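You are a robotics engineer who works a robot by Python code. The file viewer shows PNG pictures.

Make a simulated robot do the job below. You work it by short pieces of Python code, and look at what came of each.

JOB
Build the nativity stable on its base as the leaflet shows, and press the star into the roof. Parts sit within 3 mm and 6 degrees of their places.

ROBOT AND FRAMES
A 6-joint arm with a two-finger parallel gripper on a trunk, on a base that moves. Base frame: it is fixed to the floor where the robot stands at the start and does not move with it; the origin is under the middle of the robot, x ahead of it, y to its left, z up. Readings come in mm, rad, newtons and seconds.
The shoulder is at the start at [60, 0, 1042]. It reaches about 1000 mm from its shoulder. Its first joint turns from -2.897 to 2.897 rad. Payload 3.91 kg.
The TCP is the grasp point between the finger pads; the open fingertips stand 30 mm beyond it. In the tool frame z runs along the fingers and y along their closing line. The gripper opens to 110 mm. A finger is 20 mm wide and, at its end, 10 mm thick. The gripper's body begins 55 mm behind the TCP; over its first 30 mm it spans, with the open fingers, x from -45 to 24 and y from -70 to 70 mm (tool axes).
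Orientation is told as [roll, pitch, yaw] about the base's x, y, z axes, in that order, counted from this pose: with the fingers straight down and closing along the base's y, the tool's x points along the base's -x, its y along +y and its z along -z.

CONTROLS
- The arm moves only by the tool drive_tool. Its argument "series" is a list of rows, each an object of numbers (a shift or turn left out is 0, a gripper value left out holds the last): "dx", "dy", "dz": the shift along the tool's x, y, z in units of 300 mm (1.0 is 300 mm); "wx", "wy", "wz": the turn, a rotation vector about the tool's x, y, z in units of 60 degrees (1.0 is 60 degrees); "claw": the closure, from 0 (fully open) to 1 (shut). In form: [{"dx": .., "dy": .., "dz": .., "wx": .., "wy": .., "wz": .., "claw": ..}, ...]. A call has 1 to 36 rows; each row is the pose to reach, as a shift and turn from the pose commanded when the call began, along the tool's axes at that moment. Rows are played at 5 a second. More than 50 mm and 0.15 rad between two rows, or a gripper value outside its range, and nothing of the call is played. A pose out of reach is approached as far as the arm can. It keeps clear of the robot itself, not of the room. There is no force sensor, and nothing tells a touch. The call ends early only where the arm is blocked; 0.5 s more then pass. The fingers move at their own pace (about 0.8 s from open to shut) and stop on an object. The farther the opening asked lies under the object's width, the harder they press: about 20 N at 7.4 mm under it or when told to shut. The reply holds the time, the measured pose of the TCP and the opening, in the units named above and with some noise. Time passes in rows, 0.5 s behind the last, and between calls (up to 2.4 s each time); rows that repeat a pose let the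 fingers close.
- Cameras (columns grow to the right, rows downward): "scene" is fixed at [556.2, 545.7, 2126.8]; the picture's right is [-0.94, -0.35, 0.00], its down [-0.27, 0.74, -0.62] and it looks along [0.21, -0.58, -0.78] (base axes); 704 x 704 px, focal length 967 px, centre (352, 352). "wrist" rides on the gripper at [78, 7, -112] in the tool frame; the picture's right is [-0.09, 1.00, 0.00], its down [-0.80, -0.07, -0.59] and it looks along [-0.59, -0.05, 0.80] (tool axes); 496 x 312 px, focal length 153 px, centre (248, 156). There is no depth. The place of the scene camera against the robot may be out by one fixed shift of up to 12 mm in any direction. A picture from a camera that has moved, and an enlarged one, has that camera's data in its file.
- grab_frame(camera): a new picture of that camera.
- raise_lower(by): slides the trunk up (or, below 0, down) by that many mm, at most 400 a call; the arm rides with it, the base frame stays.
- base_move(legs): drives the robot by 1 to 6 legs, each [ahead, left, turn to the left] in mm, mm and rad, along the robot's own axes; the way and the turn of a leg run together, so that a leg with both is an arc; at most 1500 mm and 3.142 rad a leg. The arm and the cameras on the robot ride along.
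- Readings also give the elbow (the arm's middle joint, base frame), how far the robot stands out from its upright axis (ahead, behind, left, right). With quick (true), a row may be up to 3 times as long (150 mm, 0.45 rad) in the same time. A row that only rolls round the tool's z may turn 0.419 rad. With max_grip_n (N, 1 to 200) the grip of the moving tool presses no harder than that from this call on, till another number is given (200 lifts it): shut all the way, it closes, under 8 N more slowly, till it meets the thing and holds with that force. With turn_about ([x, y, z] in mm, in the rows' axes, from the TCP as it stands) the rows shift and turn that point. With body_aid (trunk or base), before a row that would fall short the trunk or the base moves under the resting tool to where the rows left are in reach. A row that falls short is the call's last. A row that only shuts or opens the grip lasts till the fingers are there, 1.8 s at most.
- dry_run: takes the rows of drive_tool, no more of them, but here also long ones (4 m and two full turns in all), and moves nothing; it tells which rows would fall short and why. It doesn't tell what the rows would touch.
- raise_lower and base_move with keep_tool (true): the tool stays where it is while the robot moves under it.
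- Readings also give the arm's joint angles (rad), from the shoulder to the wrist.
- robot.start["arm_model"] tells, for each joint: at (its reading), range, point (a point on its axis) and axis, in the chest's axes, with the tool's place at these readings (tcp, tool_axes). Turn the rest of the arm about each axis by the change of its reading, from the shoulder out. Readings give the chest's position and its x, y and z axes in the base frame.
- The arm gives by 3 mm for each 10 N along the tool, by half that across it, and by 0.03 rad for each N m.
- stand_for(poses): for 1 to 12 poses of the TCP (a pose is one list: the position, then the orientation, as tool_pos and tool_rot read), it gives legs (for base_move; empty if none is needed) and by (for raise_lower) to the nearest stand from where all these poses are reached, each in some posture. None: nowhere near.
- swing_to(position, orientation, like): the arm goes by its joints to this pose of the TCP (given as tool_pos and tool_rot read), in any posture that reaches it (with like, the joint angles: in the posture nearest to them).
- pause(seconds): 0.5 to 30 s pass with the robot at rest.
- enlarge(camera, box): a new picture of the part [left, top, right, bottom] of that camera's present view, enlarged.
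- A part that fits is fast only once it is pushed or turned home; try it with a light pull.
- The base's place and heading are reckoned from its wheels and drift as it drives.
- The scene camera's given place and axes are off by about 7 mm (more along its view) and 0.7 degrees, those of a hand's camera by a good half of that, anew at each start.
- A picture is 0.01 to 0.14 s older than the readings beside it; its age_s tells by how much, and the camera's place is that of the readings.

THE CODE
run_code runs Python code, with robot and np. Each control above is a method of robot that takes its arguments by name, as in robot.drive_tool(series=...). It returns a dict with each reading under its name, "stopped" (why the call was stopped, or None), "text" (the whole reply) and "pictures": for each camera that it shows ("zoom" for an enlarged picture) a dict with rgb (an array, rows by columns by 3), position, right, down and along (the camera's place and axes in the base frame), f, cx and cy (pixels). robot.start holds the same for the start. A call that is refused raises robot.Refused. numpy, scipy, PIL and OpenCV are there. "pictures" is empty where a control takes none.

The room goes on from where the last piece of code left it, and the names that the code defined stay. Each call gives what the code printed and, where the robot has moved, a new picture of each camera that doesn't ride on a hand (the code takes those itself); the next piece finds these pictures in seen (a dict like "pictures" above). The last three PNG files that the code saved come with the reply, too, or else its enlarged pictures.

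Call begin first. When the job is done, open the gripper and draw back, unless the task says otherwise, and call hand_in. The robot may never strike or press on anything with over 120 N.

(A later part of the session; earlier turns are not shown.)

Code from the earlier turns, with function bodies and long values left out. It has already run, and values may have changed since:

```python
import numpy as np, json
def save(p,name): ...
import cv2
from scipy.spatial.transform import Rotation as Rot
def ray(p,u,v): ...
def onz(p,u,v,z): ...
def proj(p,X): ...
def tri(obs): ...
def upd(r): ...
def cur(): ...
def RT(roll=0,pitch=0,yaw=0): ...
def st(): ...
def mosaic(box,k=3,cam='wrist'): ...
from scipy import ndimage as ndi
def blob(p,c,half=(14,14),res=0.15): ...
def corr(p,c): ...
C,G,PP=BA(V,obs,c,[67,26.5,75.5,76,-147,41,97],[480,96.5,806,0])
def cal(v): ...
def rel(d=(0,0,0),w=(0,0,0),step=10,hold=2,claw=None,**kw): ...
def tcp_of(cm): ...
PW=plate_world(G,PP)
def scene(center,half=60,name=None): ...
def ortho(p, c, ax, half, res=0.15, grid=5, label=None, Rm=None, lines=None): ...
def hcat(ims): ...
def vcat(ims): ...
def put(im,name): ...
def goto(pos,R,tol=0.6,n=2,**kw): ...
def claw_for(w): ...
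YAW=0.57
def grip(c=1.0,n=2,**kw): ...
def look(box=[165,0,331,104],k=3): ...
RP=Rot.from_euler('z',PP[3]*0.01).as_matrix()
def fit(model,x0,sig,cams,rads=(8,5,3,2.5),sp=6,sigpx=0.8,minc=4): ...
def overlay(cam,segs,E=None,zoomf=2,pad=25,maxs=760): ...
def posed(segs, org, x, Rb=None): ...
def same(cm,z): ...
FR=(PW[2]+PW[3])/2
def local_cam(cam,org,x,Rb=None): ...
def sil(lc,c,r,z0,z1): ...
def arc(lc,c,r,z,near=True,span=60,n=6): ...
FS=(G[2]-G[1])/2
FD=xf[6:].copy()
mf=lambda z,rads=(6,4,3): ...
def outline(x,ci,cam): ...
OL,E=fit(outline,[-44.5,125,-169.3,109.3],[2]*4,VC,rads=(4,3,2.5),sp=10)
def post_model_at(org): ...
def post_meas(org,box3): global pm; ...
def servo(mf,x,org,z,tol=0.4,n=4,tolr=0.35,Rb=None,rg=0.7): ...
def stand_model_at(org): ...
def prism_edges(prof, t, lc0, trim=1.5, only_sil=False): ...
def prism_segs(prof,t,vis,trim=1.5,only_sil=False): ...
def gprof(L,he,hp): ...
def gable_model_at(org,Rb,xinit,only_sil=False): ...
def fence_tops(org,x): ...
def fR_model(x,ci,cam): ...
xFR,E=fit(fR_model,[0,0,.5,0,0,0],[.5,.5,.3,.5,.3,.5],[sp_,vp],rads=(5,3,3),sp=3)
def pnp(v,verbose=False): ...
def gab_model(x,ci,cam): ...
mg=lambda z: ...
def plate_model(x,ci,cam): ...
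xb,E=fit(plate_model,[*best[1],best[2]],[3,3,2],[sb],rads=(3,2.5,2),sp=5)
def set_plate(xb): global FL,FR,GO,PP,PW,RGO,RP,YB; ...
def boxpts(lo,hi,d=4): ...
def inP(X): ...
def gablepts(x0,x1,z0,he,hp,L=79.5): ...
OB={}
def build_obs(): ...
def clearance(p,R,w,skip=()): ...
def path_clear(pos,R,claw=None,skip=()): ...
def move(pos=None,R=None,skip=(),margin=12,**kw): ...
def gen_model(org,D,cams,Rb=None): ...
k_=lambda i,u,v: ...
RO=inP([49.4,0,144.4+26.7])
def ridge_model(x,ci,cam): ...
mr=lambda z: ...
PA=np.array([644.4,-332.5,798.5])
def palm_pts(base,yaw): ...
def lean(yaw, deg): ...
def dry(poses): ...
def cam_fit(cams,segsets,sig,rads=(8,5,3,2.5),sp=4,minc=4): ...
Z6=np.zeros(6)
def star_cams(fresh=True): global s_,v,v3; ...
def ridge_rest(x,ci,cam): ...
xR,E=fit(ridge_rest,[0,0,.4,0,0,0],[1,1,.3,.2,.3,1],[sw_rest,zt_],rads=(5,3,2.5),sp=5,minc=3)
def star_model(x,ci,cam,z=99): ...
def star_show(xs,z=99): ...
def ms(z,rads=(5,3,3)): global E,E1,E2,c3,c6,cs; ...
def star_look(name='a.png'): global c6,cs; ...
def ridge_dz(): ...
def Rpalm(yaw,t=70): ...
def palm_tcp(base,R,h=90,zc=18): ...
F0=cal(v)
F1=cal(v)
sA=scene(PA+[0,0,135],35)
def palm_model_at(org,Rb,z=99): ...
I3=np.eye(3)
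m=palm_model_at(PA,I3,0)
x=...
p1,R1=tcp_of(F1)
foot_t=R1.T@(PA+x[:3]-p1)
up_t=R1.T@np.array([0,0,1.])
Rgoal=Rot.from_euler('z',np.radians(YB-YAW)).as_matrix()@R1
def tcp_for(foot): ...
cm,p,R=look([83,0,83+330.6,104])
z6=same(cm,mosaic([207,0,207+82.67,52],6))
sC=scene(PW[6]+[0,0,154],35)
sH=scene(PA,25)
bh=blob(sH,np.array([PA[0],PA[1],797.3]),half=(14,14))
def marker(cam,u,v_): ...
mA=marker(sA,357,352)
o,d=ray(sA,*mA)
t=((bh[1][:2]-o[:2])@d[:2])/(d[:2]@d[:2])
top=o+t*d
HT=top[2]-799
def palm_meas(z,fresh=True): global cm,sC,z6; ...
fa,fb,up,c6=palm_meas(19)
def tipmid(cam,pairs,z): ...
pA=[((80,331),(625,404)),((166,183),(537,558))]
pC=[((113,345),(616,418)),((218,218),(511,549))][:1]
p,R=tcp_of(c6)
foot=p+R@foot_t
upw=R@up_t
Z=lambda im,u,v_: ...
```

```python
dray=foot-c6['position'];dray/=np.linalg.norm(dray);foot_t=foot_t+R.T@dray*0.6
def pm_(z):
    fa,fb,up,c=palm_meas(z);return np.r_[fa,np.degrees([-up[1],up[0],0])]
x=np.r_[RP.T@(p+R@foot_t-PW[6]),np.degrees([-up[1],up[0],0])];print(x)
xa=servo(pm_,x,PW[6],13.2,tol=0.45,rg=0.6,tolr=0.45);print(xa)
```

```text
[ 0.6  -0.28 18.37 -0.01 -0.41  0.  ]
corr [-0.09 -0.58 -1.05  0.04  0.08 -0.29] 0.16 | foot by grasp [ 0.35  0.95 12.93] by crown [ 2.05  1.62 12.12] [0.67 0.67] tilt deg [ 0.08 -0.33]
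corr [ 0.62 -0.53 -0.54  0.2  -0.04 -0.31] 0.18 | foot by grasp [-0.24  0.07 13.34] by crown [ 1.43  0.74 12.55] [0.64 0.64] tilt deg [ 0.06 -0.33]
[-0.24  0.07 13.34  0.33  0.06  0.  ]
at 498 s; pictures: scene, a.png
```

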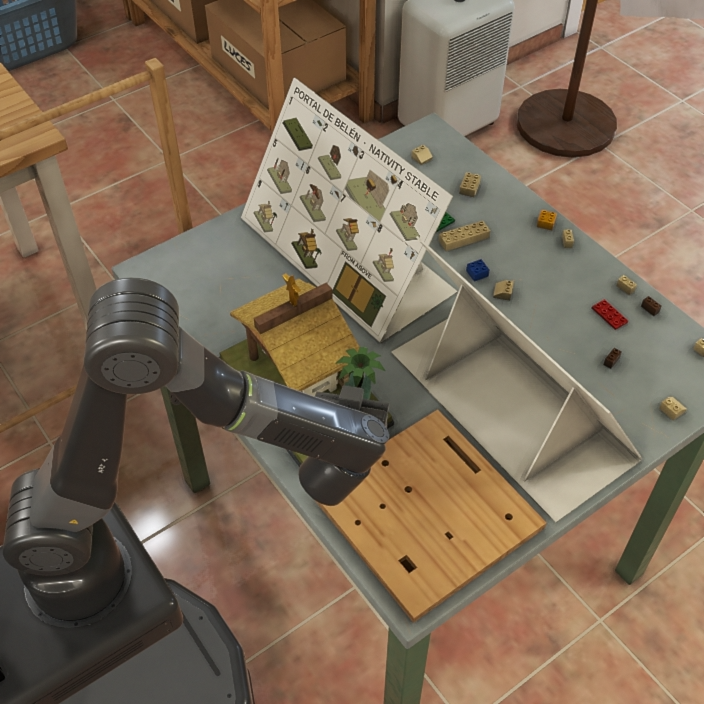

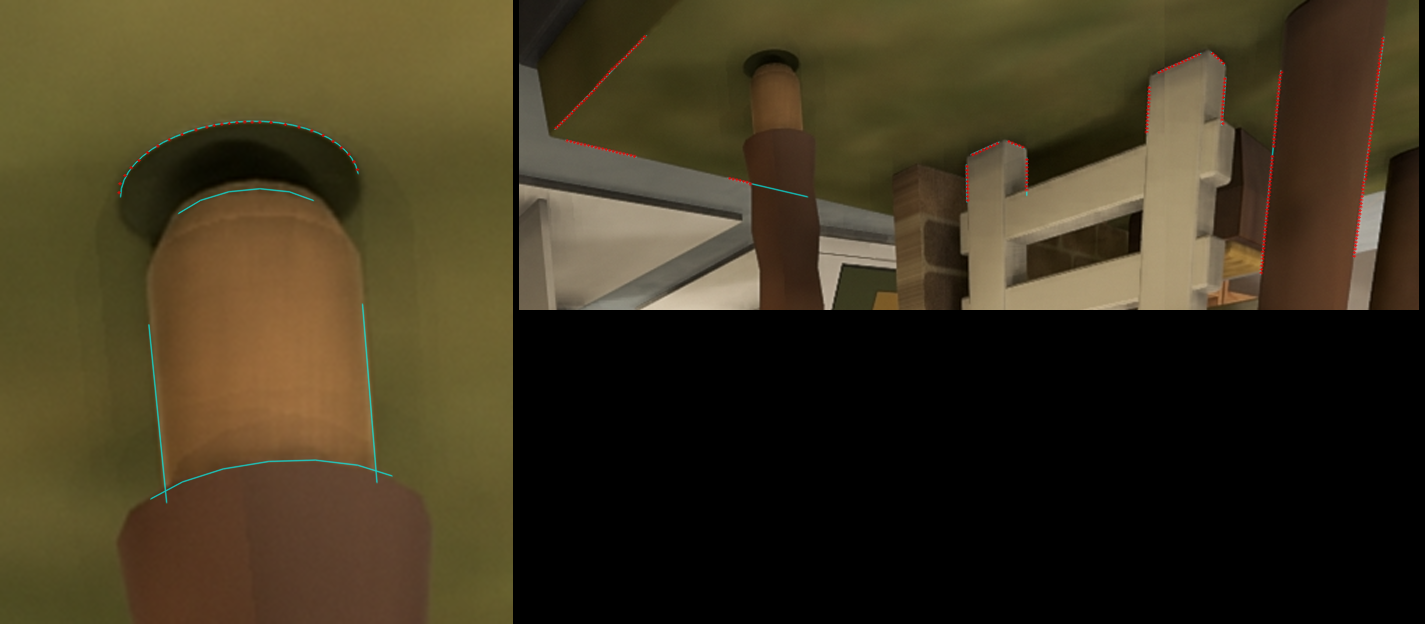

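```python
rel((0.15,-0.1,-4.5),step=1);xa=pm_(8.8)
```

```text
corr [-0.21  0.02 -0.09  0.12 -0.07 -0.34] 0.15 | foot by grasp [-0.31 -0.    9.21] by crown [1.31 0.61 8.44] [0.65 0.65] tilt deg [ 0.06 -0.31]
at 500 s; pictures: scene, a.png
```

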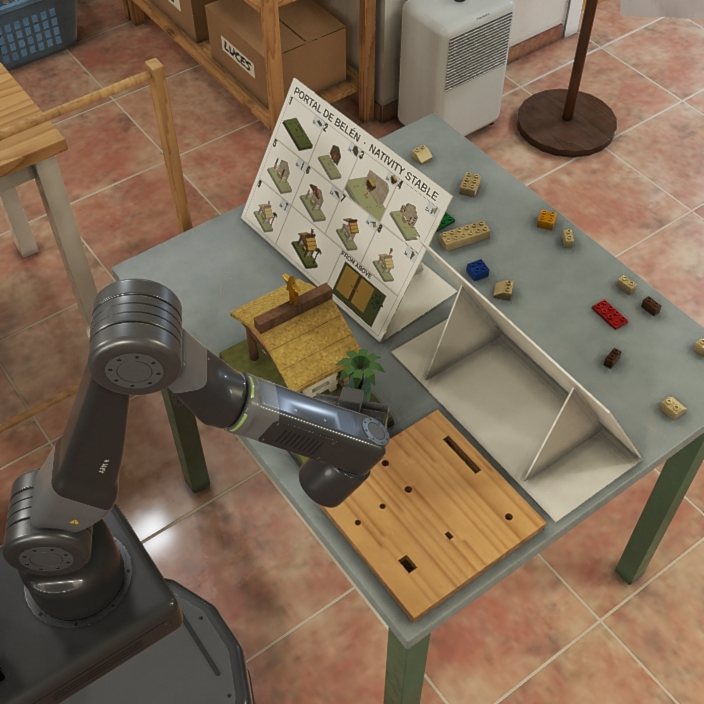

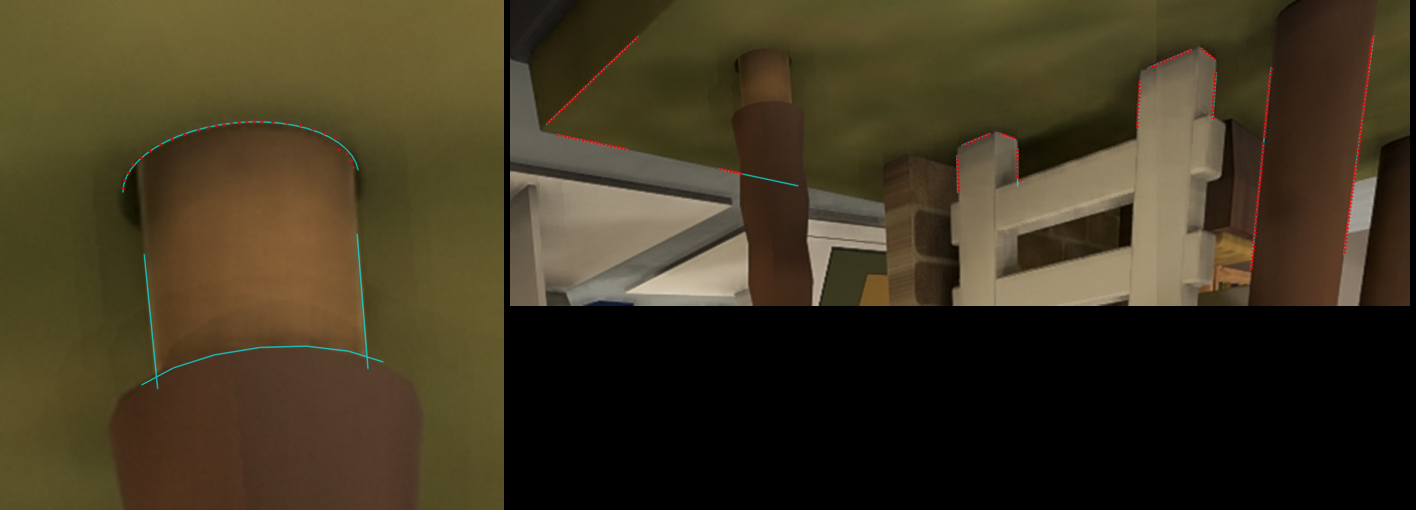

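```python
rel((0.2,-0.1,-5),step=1.5);xa=pm_(4.2)
if xa[2]<5.5:
    rel((0,0,-xa[2]-1.8),step=1.2);xa=pm_(0.3)
```

```text
corr [ 0.73 -0.42  0.35  0.01  0.08 -0.31] 0.17 | foot by grasp [ 0.02 -0.39  4.12] by crown [1.73 0.23 3.31] [0.71 0.71] tilt deg [ 0.06 -0.3 ]
corr [-0.1   0.28  0.04  0.23  0.15 -0.2 ] 0.15 | foot by grasp [-0.34 -0.36  0.25] by crown [ 1.01  0.1  -0.4 ] [0.58 0.58] tilt deg [ 0.12 -0.  ]
at 503 s; pictures: scene, a.png
```

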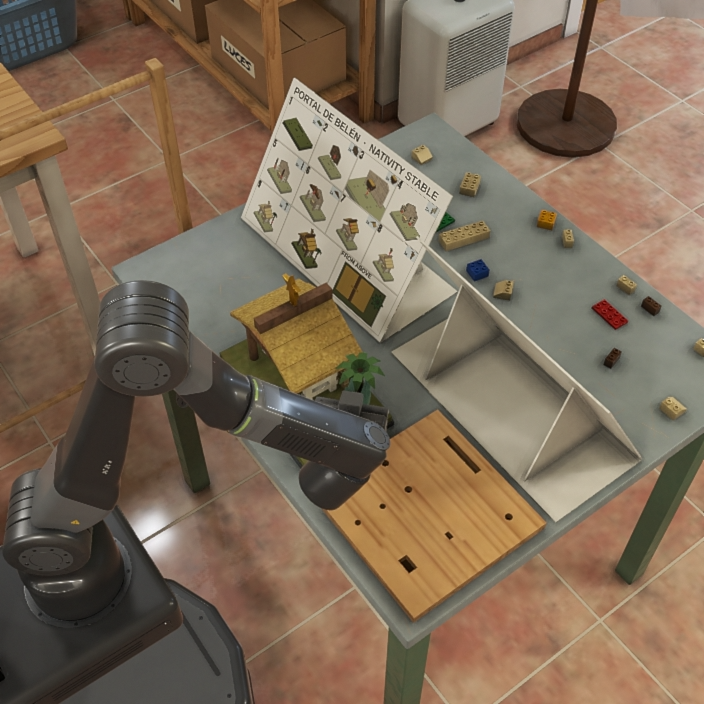

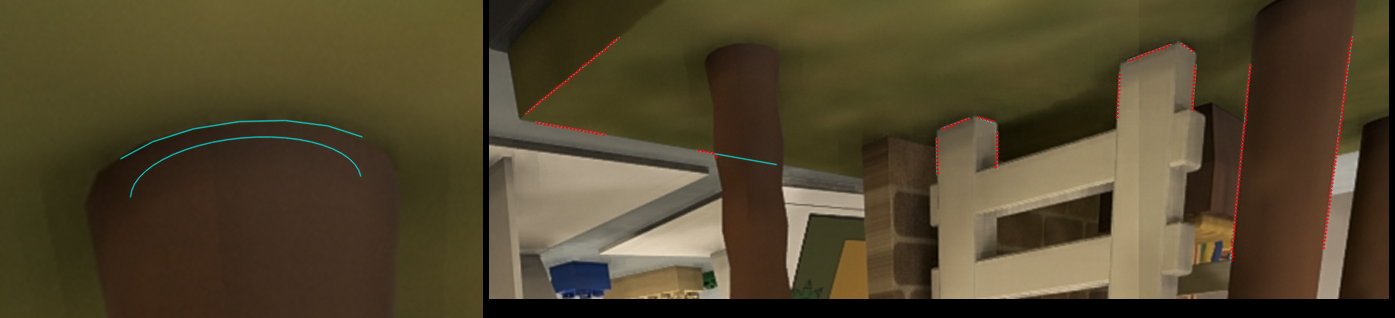

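```python
rel((0,0,1.5));grip(claw_for(34),2);st()
p,R=cur();dd=-R[:,2].copy();dd[2]*=0.5;rel(dd*95,step=10);st()
OB['palm']=palm_pts(PW[6],YB)
move([470,-220,1000],Rgoal,claw=0.0)
move([450,-230,1050],RT(0,-35,25));move([430,-150,1080],RT(0,-10,0));move([400,100,1090],RT(0,-10,0));move([400,330,1080],RT(0,0,0));st()
sb=scene([535,65,860],110,'a.png')
```

```text
t 504.2 pos [546.89 -68.81 902.2 ] rot [2.01, -70.19, 41.88] w 34.1 q [0.517, 0.586, 0.0, 1.667, 1.463, 1.141, -2.168] trunk -317.0
t 506.7 pos [ 482.98 -130.31  919.9 ] rot [2.01, -70.19, 41.88] w 34.1 q [0.719, 0.525, 0.0, 1.702, 1.339, 1.302, -2.171] trunk -317.0
t 516.2 pos [ 398.37  330.13 1080.7 ] rot [0.0, -0.17, 0.06] w 109.6 q [-0.911, 0.351, 0.0, 1.187, -0.003, 1.602, 0.904] trunk -317.0
at 516 s; pictures: scene, a.png
```

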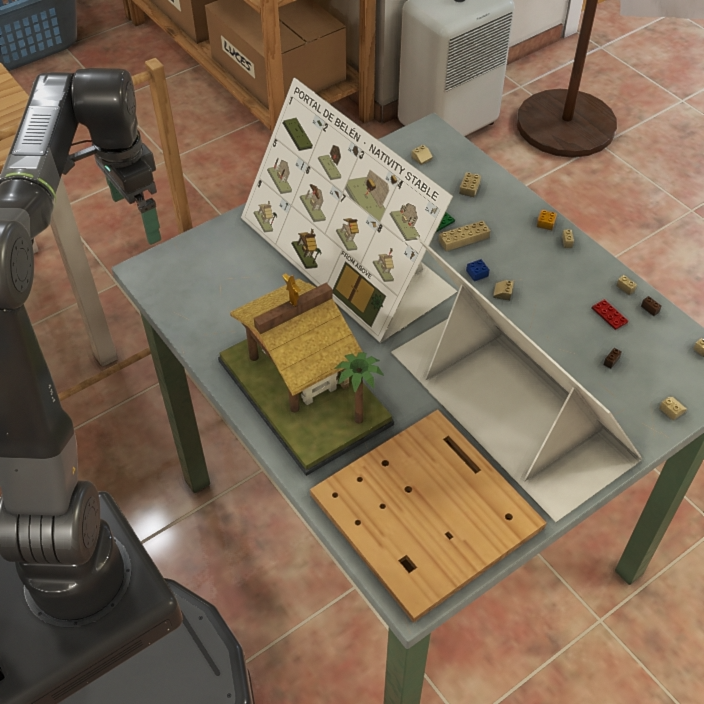

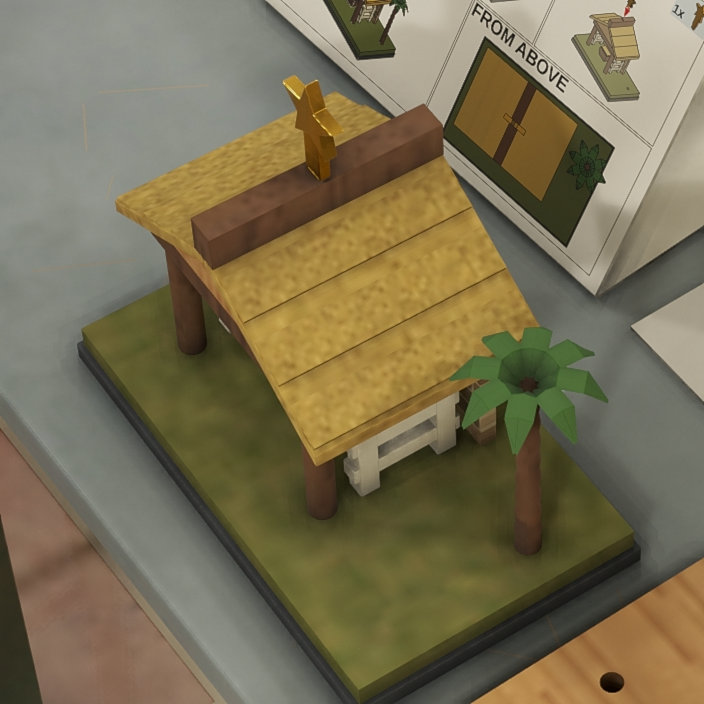

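```python
def plate_model2(x,ci,cam): return plate_model(x,ci,cam)[:4]
xb2,E=fit(plate_model2,xb,[2,2,2],[sb],rads=(3,2.5,2),sp=5);print('base moved since',xb2-xb)
sw_rest=scene(RO,45)
move([380,200,1050],RT(0,-20,0));move([395,60,930],RT(0,-35,YB),hold=3)
v=mosaic([124,70,124+248,70+156],6);vf=pnp(v,True)[0];save(vf,'a.png')
move([390,200,1000],RT(0,-25,-20));move([520,330,1020],RT(0,0,-90+YB),astep=0.1);move([535,300,930],RT(0,-25,-90+YB),hold=3)
v=mosaic([124,70,124+248,70+156],6);vs=pnp(v,True)[0];save(vs,'b.png')
```

```text
fit [488.28  91.27  -2.02] 
 sd [0.05 0.06 0.05] n [183] med px 0.09
base moved since [-0.01 -0.05  0.03]
pnp [] edges [90 27 23 11] [-0.06  0.26  0.64  0.01  0.03 -0.07] res 0.14
pnp [] edges [22  0 36 17] [ 0.26  0.25 -0.05 -0.07  0.08  0.08] res 0.19
at 527 s; pictures: scene, a.png, b.png
```

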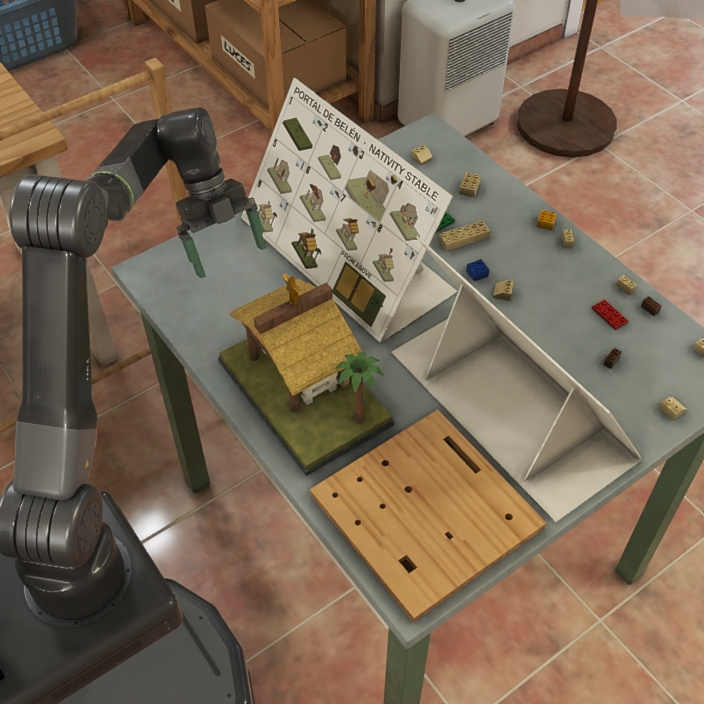

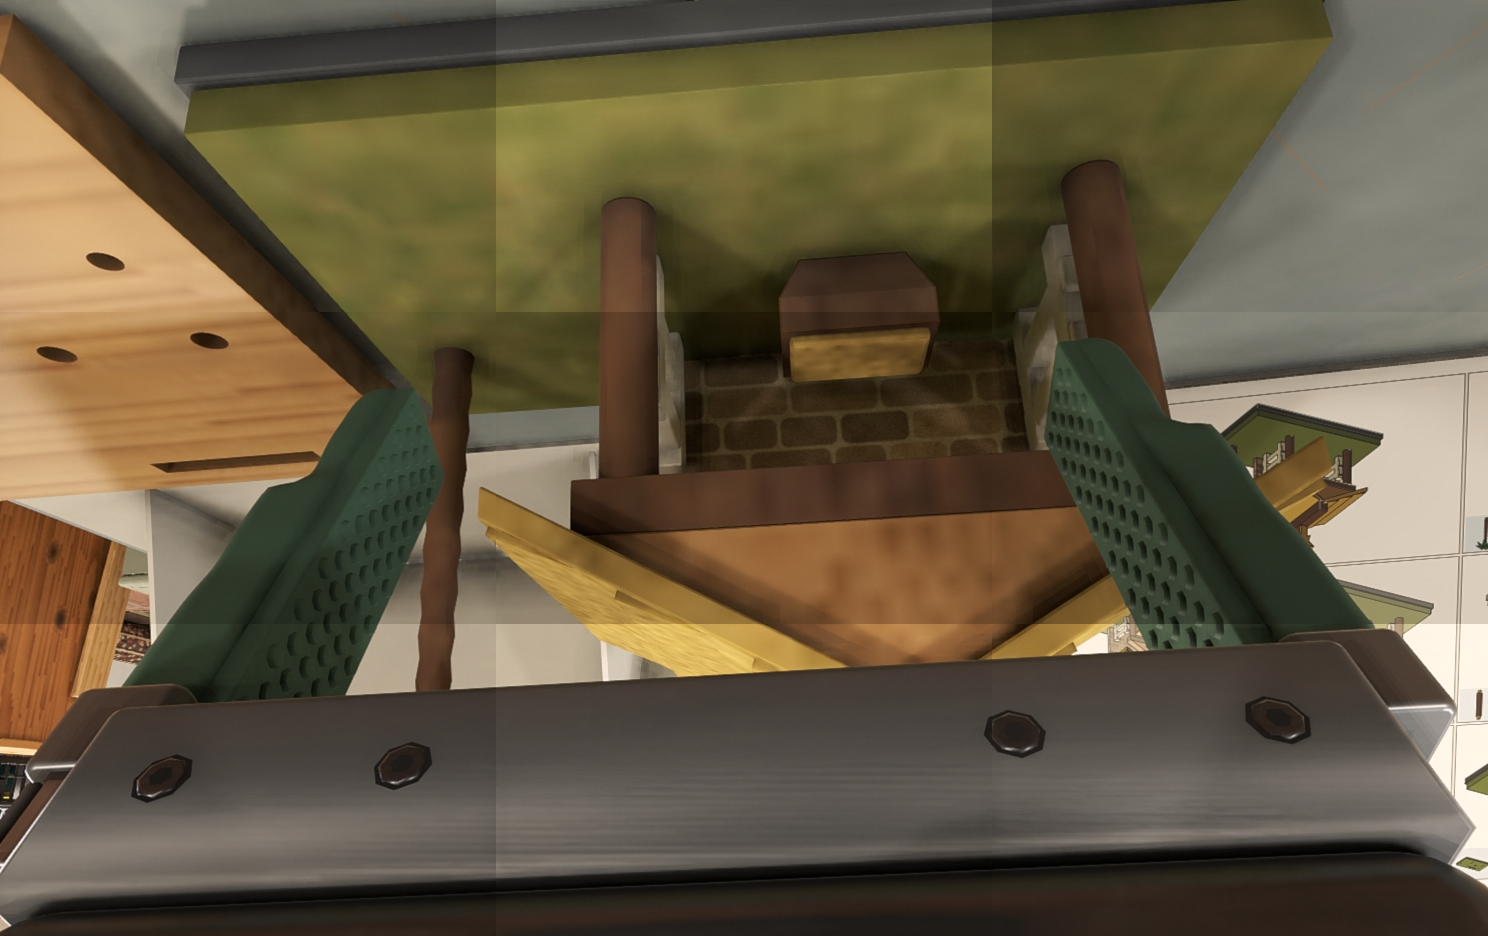

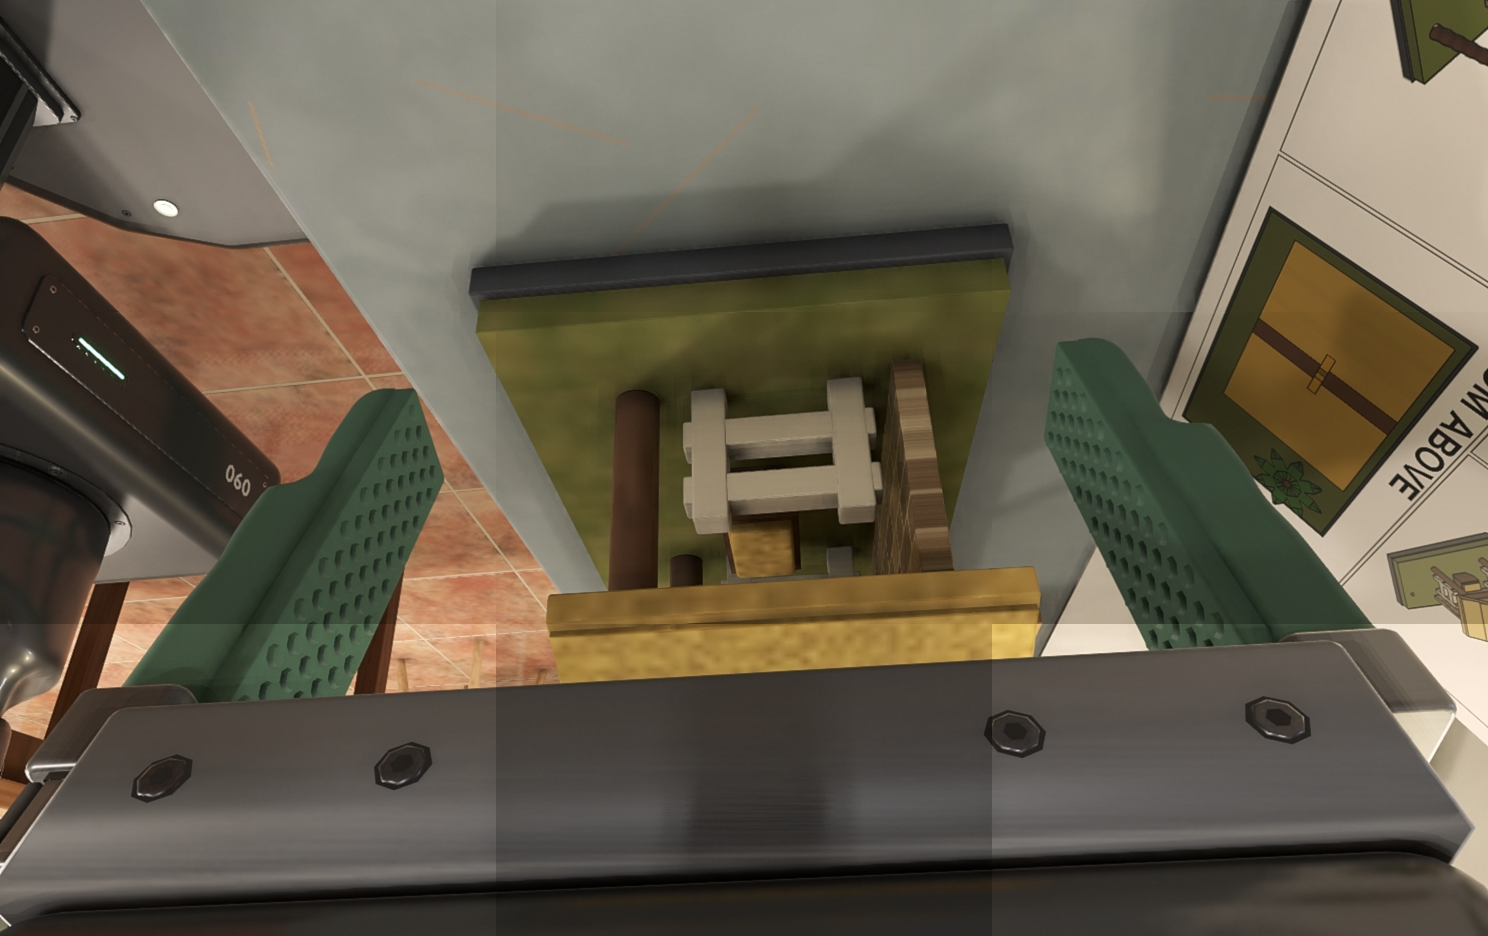

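```python
def oP(c,pt,ax,half,res=0.2): return ortho(c,inP(pt),ax,half,res=res,Rm=RP,grid=5)
# grids are centred on the nominal places
put(vcat([hcat([oP(vs,[G[6],79.4,40],'xz',(20,50)),oP(vs,[0,G[0]+4,40],'xz',(20,50)),oP(vs,[(G[1]+G[2])/2,G[0]+6,25],'xz',(40,50)),oP(vs,[49.4,99,88],'xz',(80,50))]),
 hcat([oP(vf,[G[3]-3,G[4],60],'yz',(20,70)),oP(vf,[-9,0,84.3],'yz',(95,70)),oP(vf,[G[5]-15,0,16],'yz',(32,70))])]),'a.png')
x,E=fit(ridge_rest,xR,[1,1,.01,.01,.01,1],[sw_rest],rads=(5,3,2.5),sp=5,minc=3);print('roof',x)
tp=tipmid(sb,[((451,378),(607,401))],PP[2]+131)[0];print('palm crown off its axis',RP.T@(tp-PW[6]))
move([480,330,1060],RT(0,0,-45),astep=0.1);move([340,200,1120],RT(0,0,0),claw=0.0);r=upd(robot.pause(seconds=2));st()
scene([535,65,860],110,'b.png');
```

```text
fit [-0.55  0.07  0.38 -0.18 -0.04 -0.51] 
 sd [0.04 0.02 0.01 0.01 0.01 0.02] n [229] med px 0.07
roof [-0.55  0.07  0.38 -0.18 -0.04 -0.51]
palm crown off its axis [  0.02  -0.16 131.  ]
t 533.5 pos [ 339.8   198.98 1121.7 ] rot [0.11, -0.17, -0.17] w 109.6 q [-0.808, 0.04, 0.0, 1.415, 0.0, 1.681, 0.806] trunk -317.0
at 534 s; pictures: scene, a.png, b.png
```

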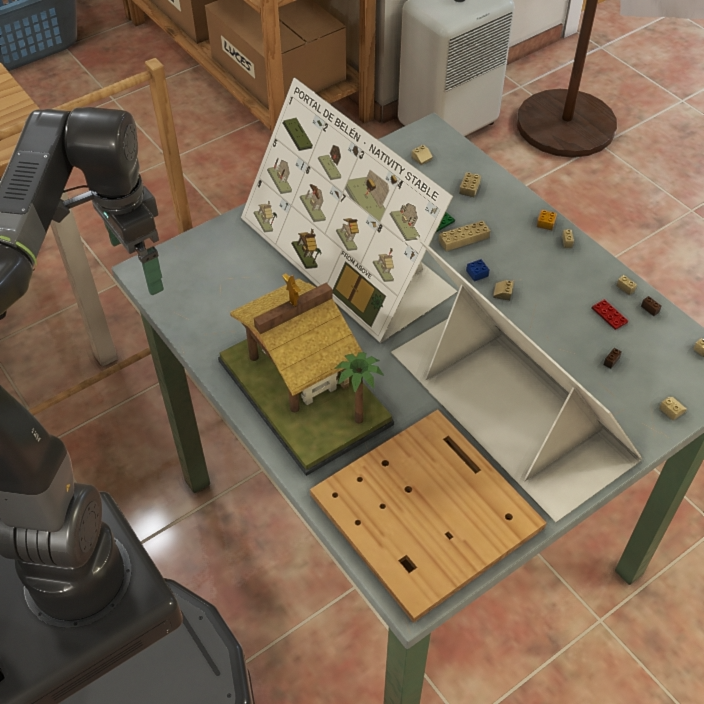

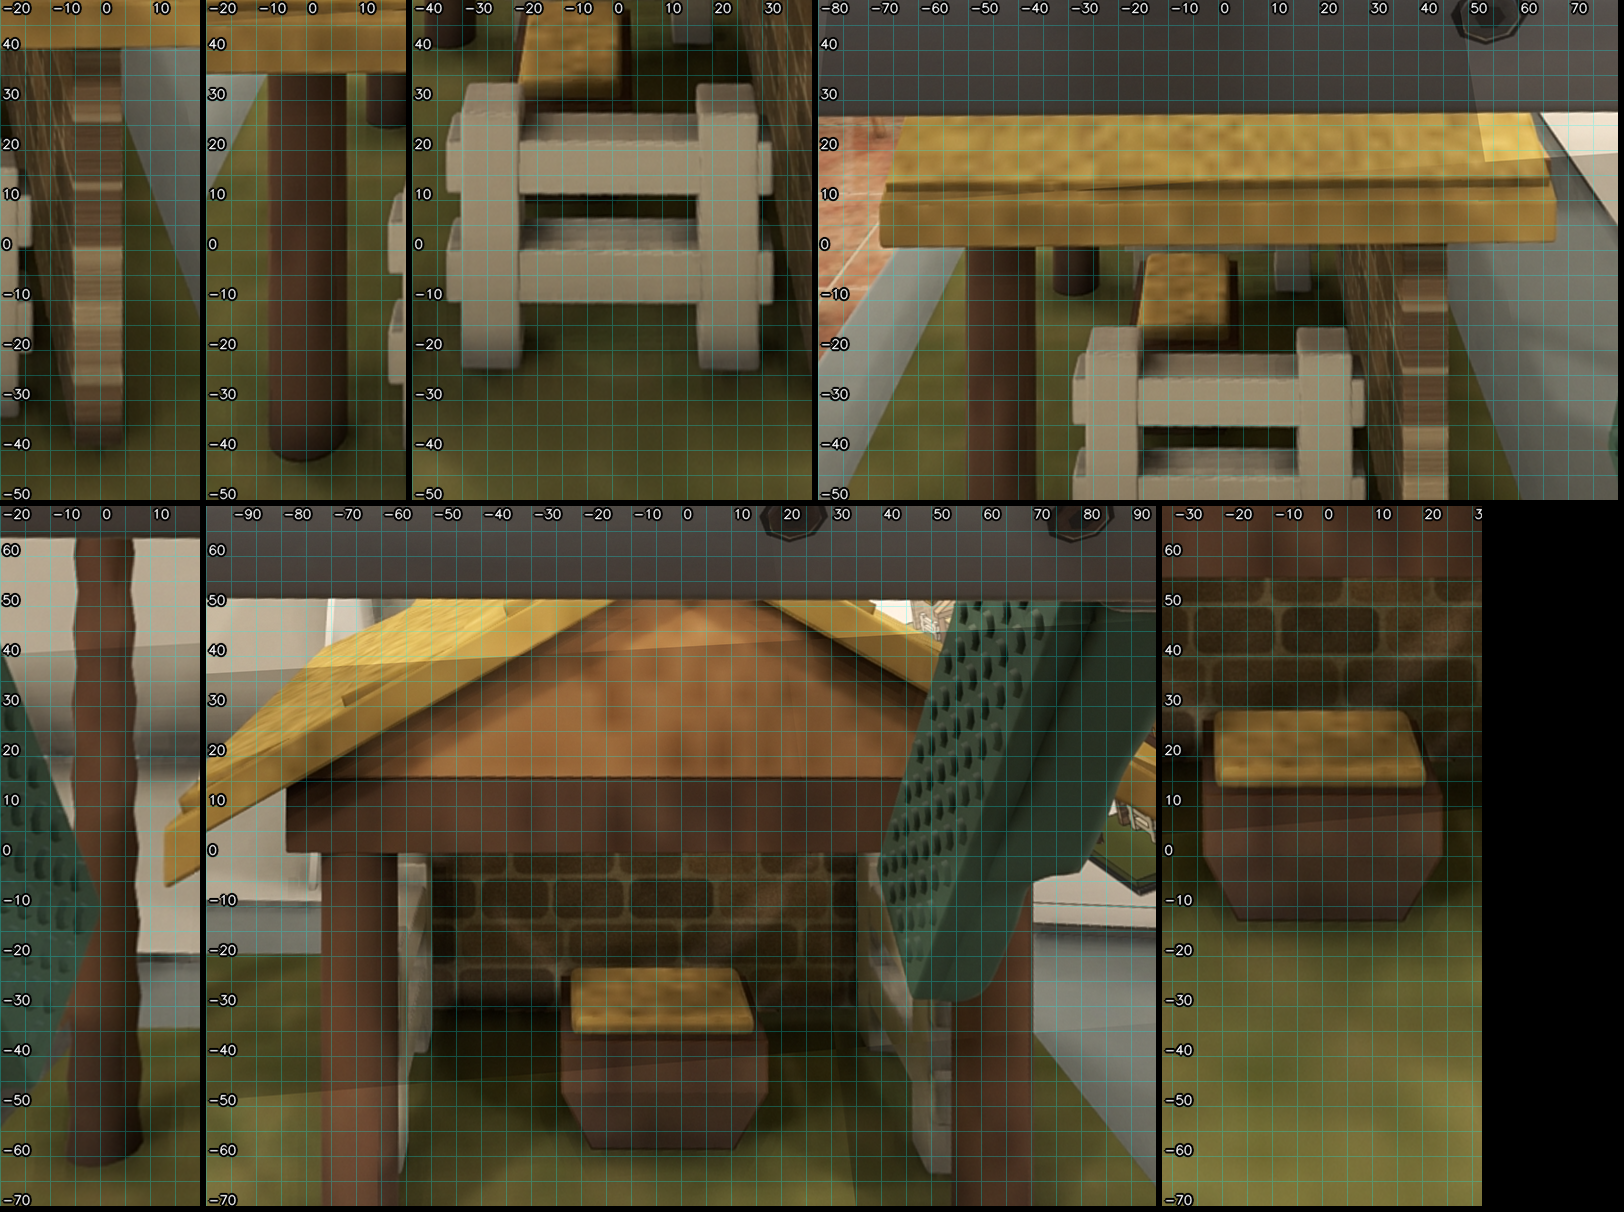

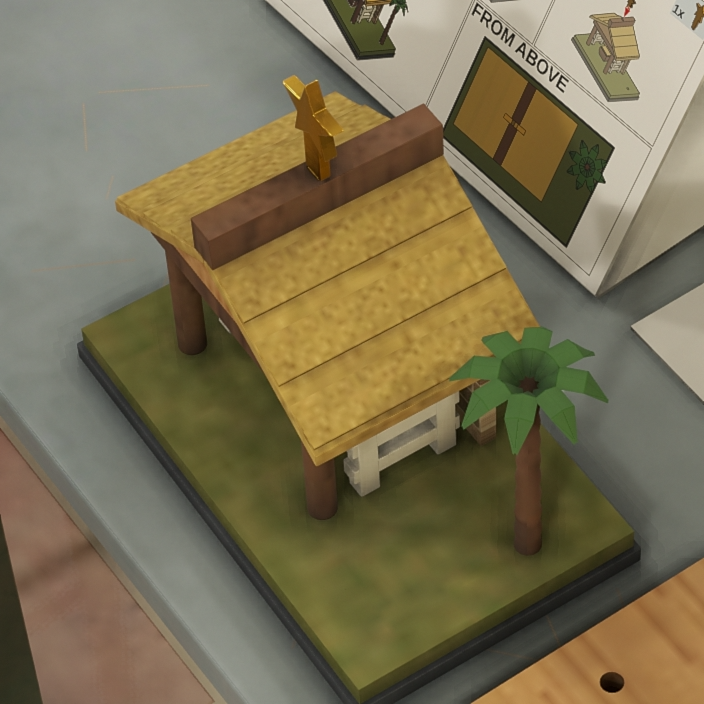

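Request:
hand_in()

```text
Handed in.
```

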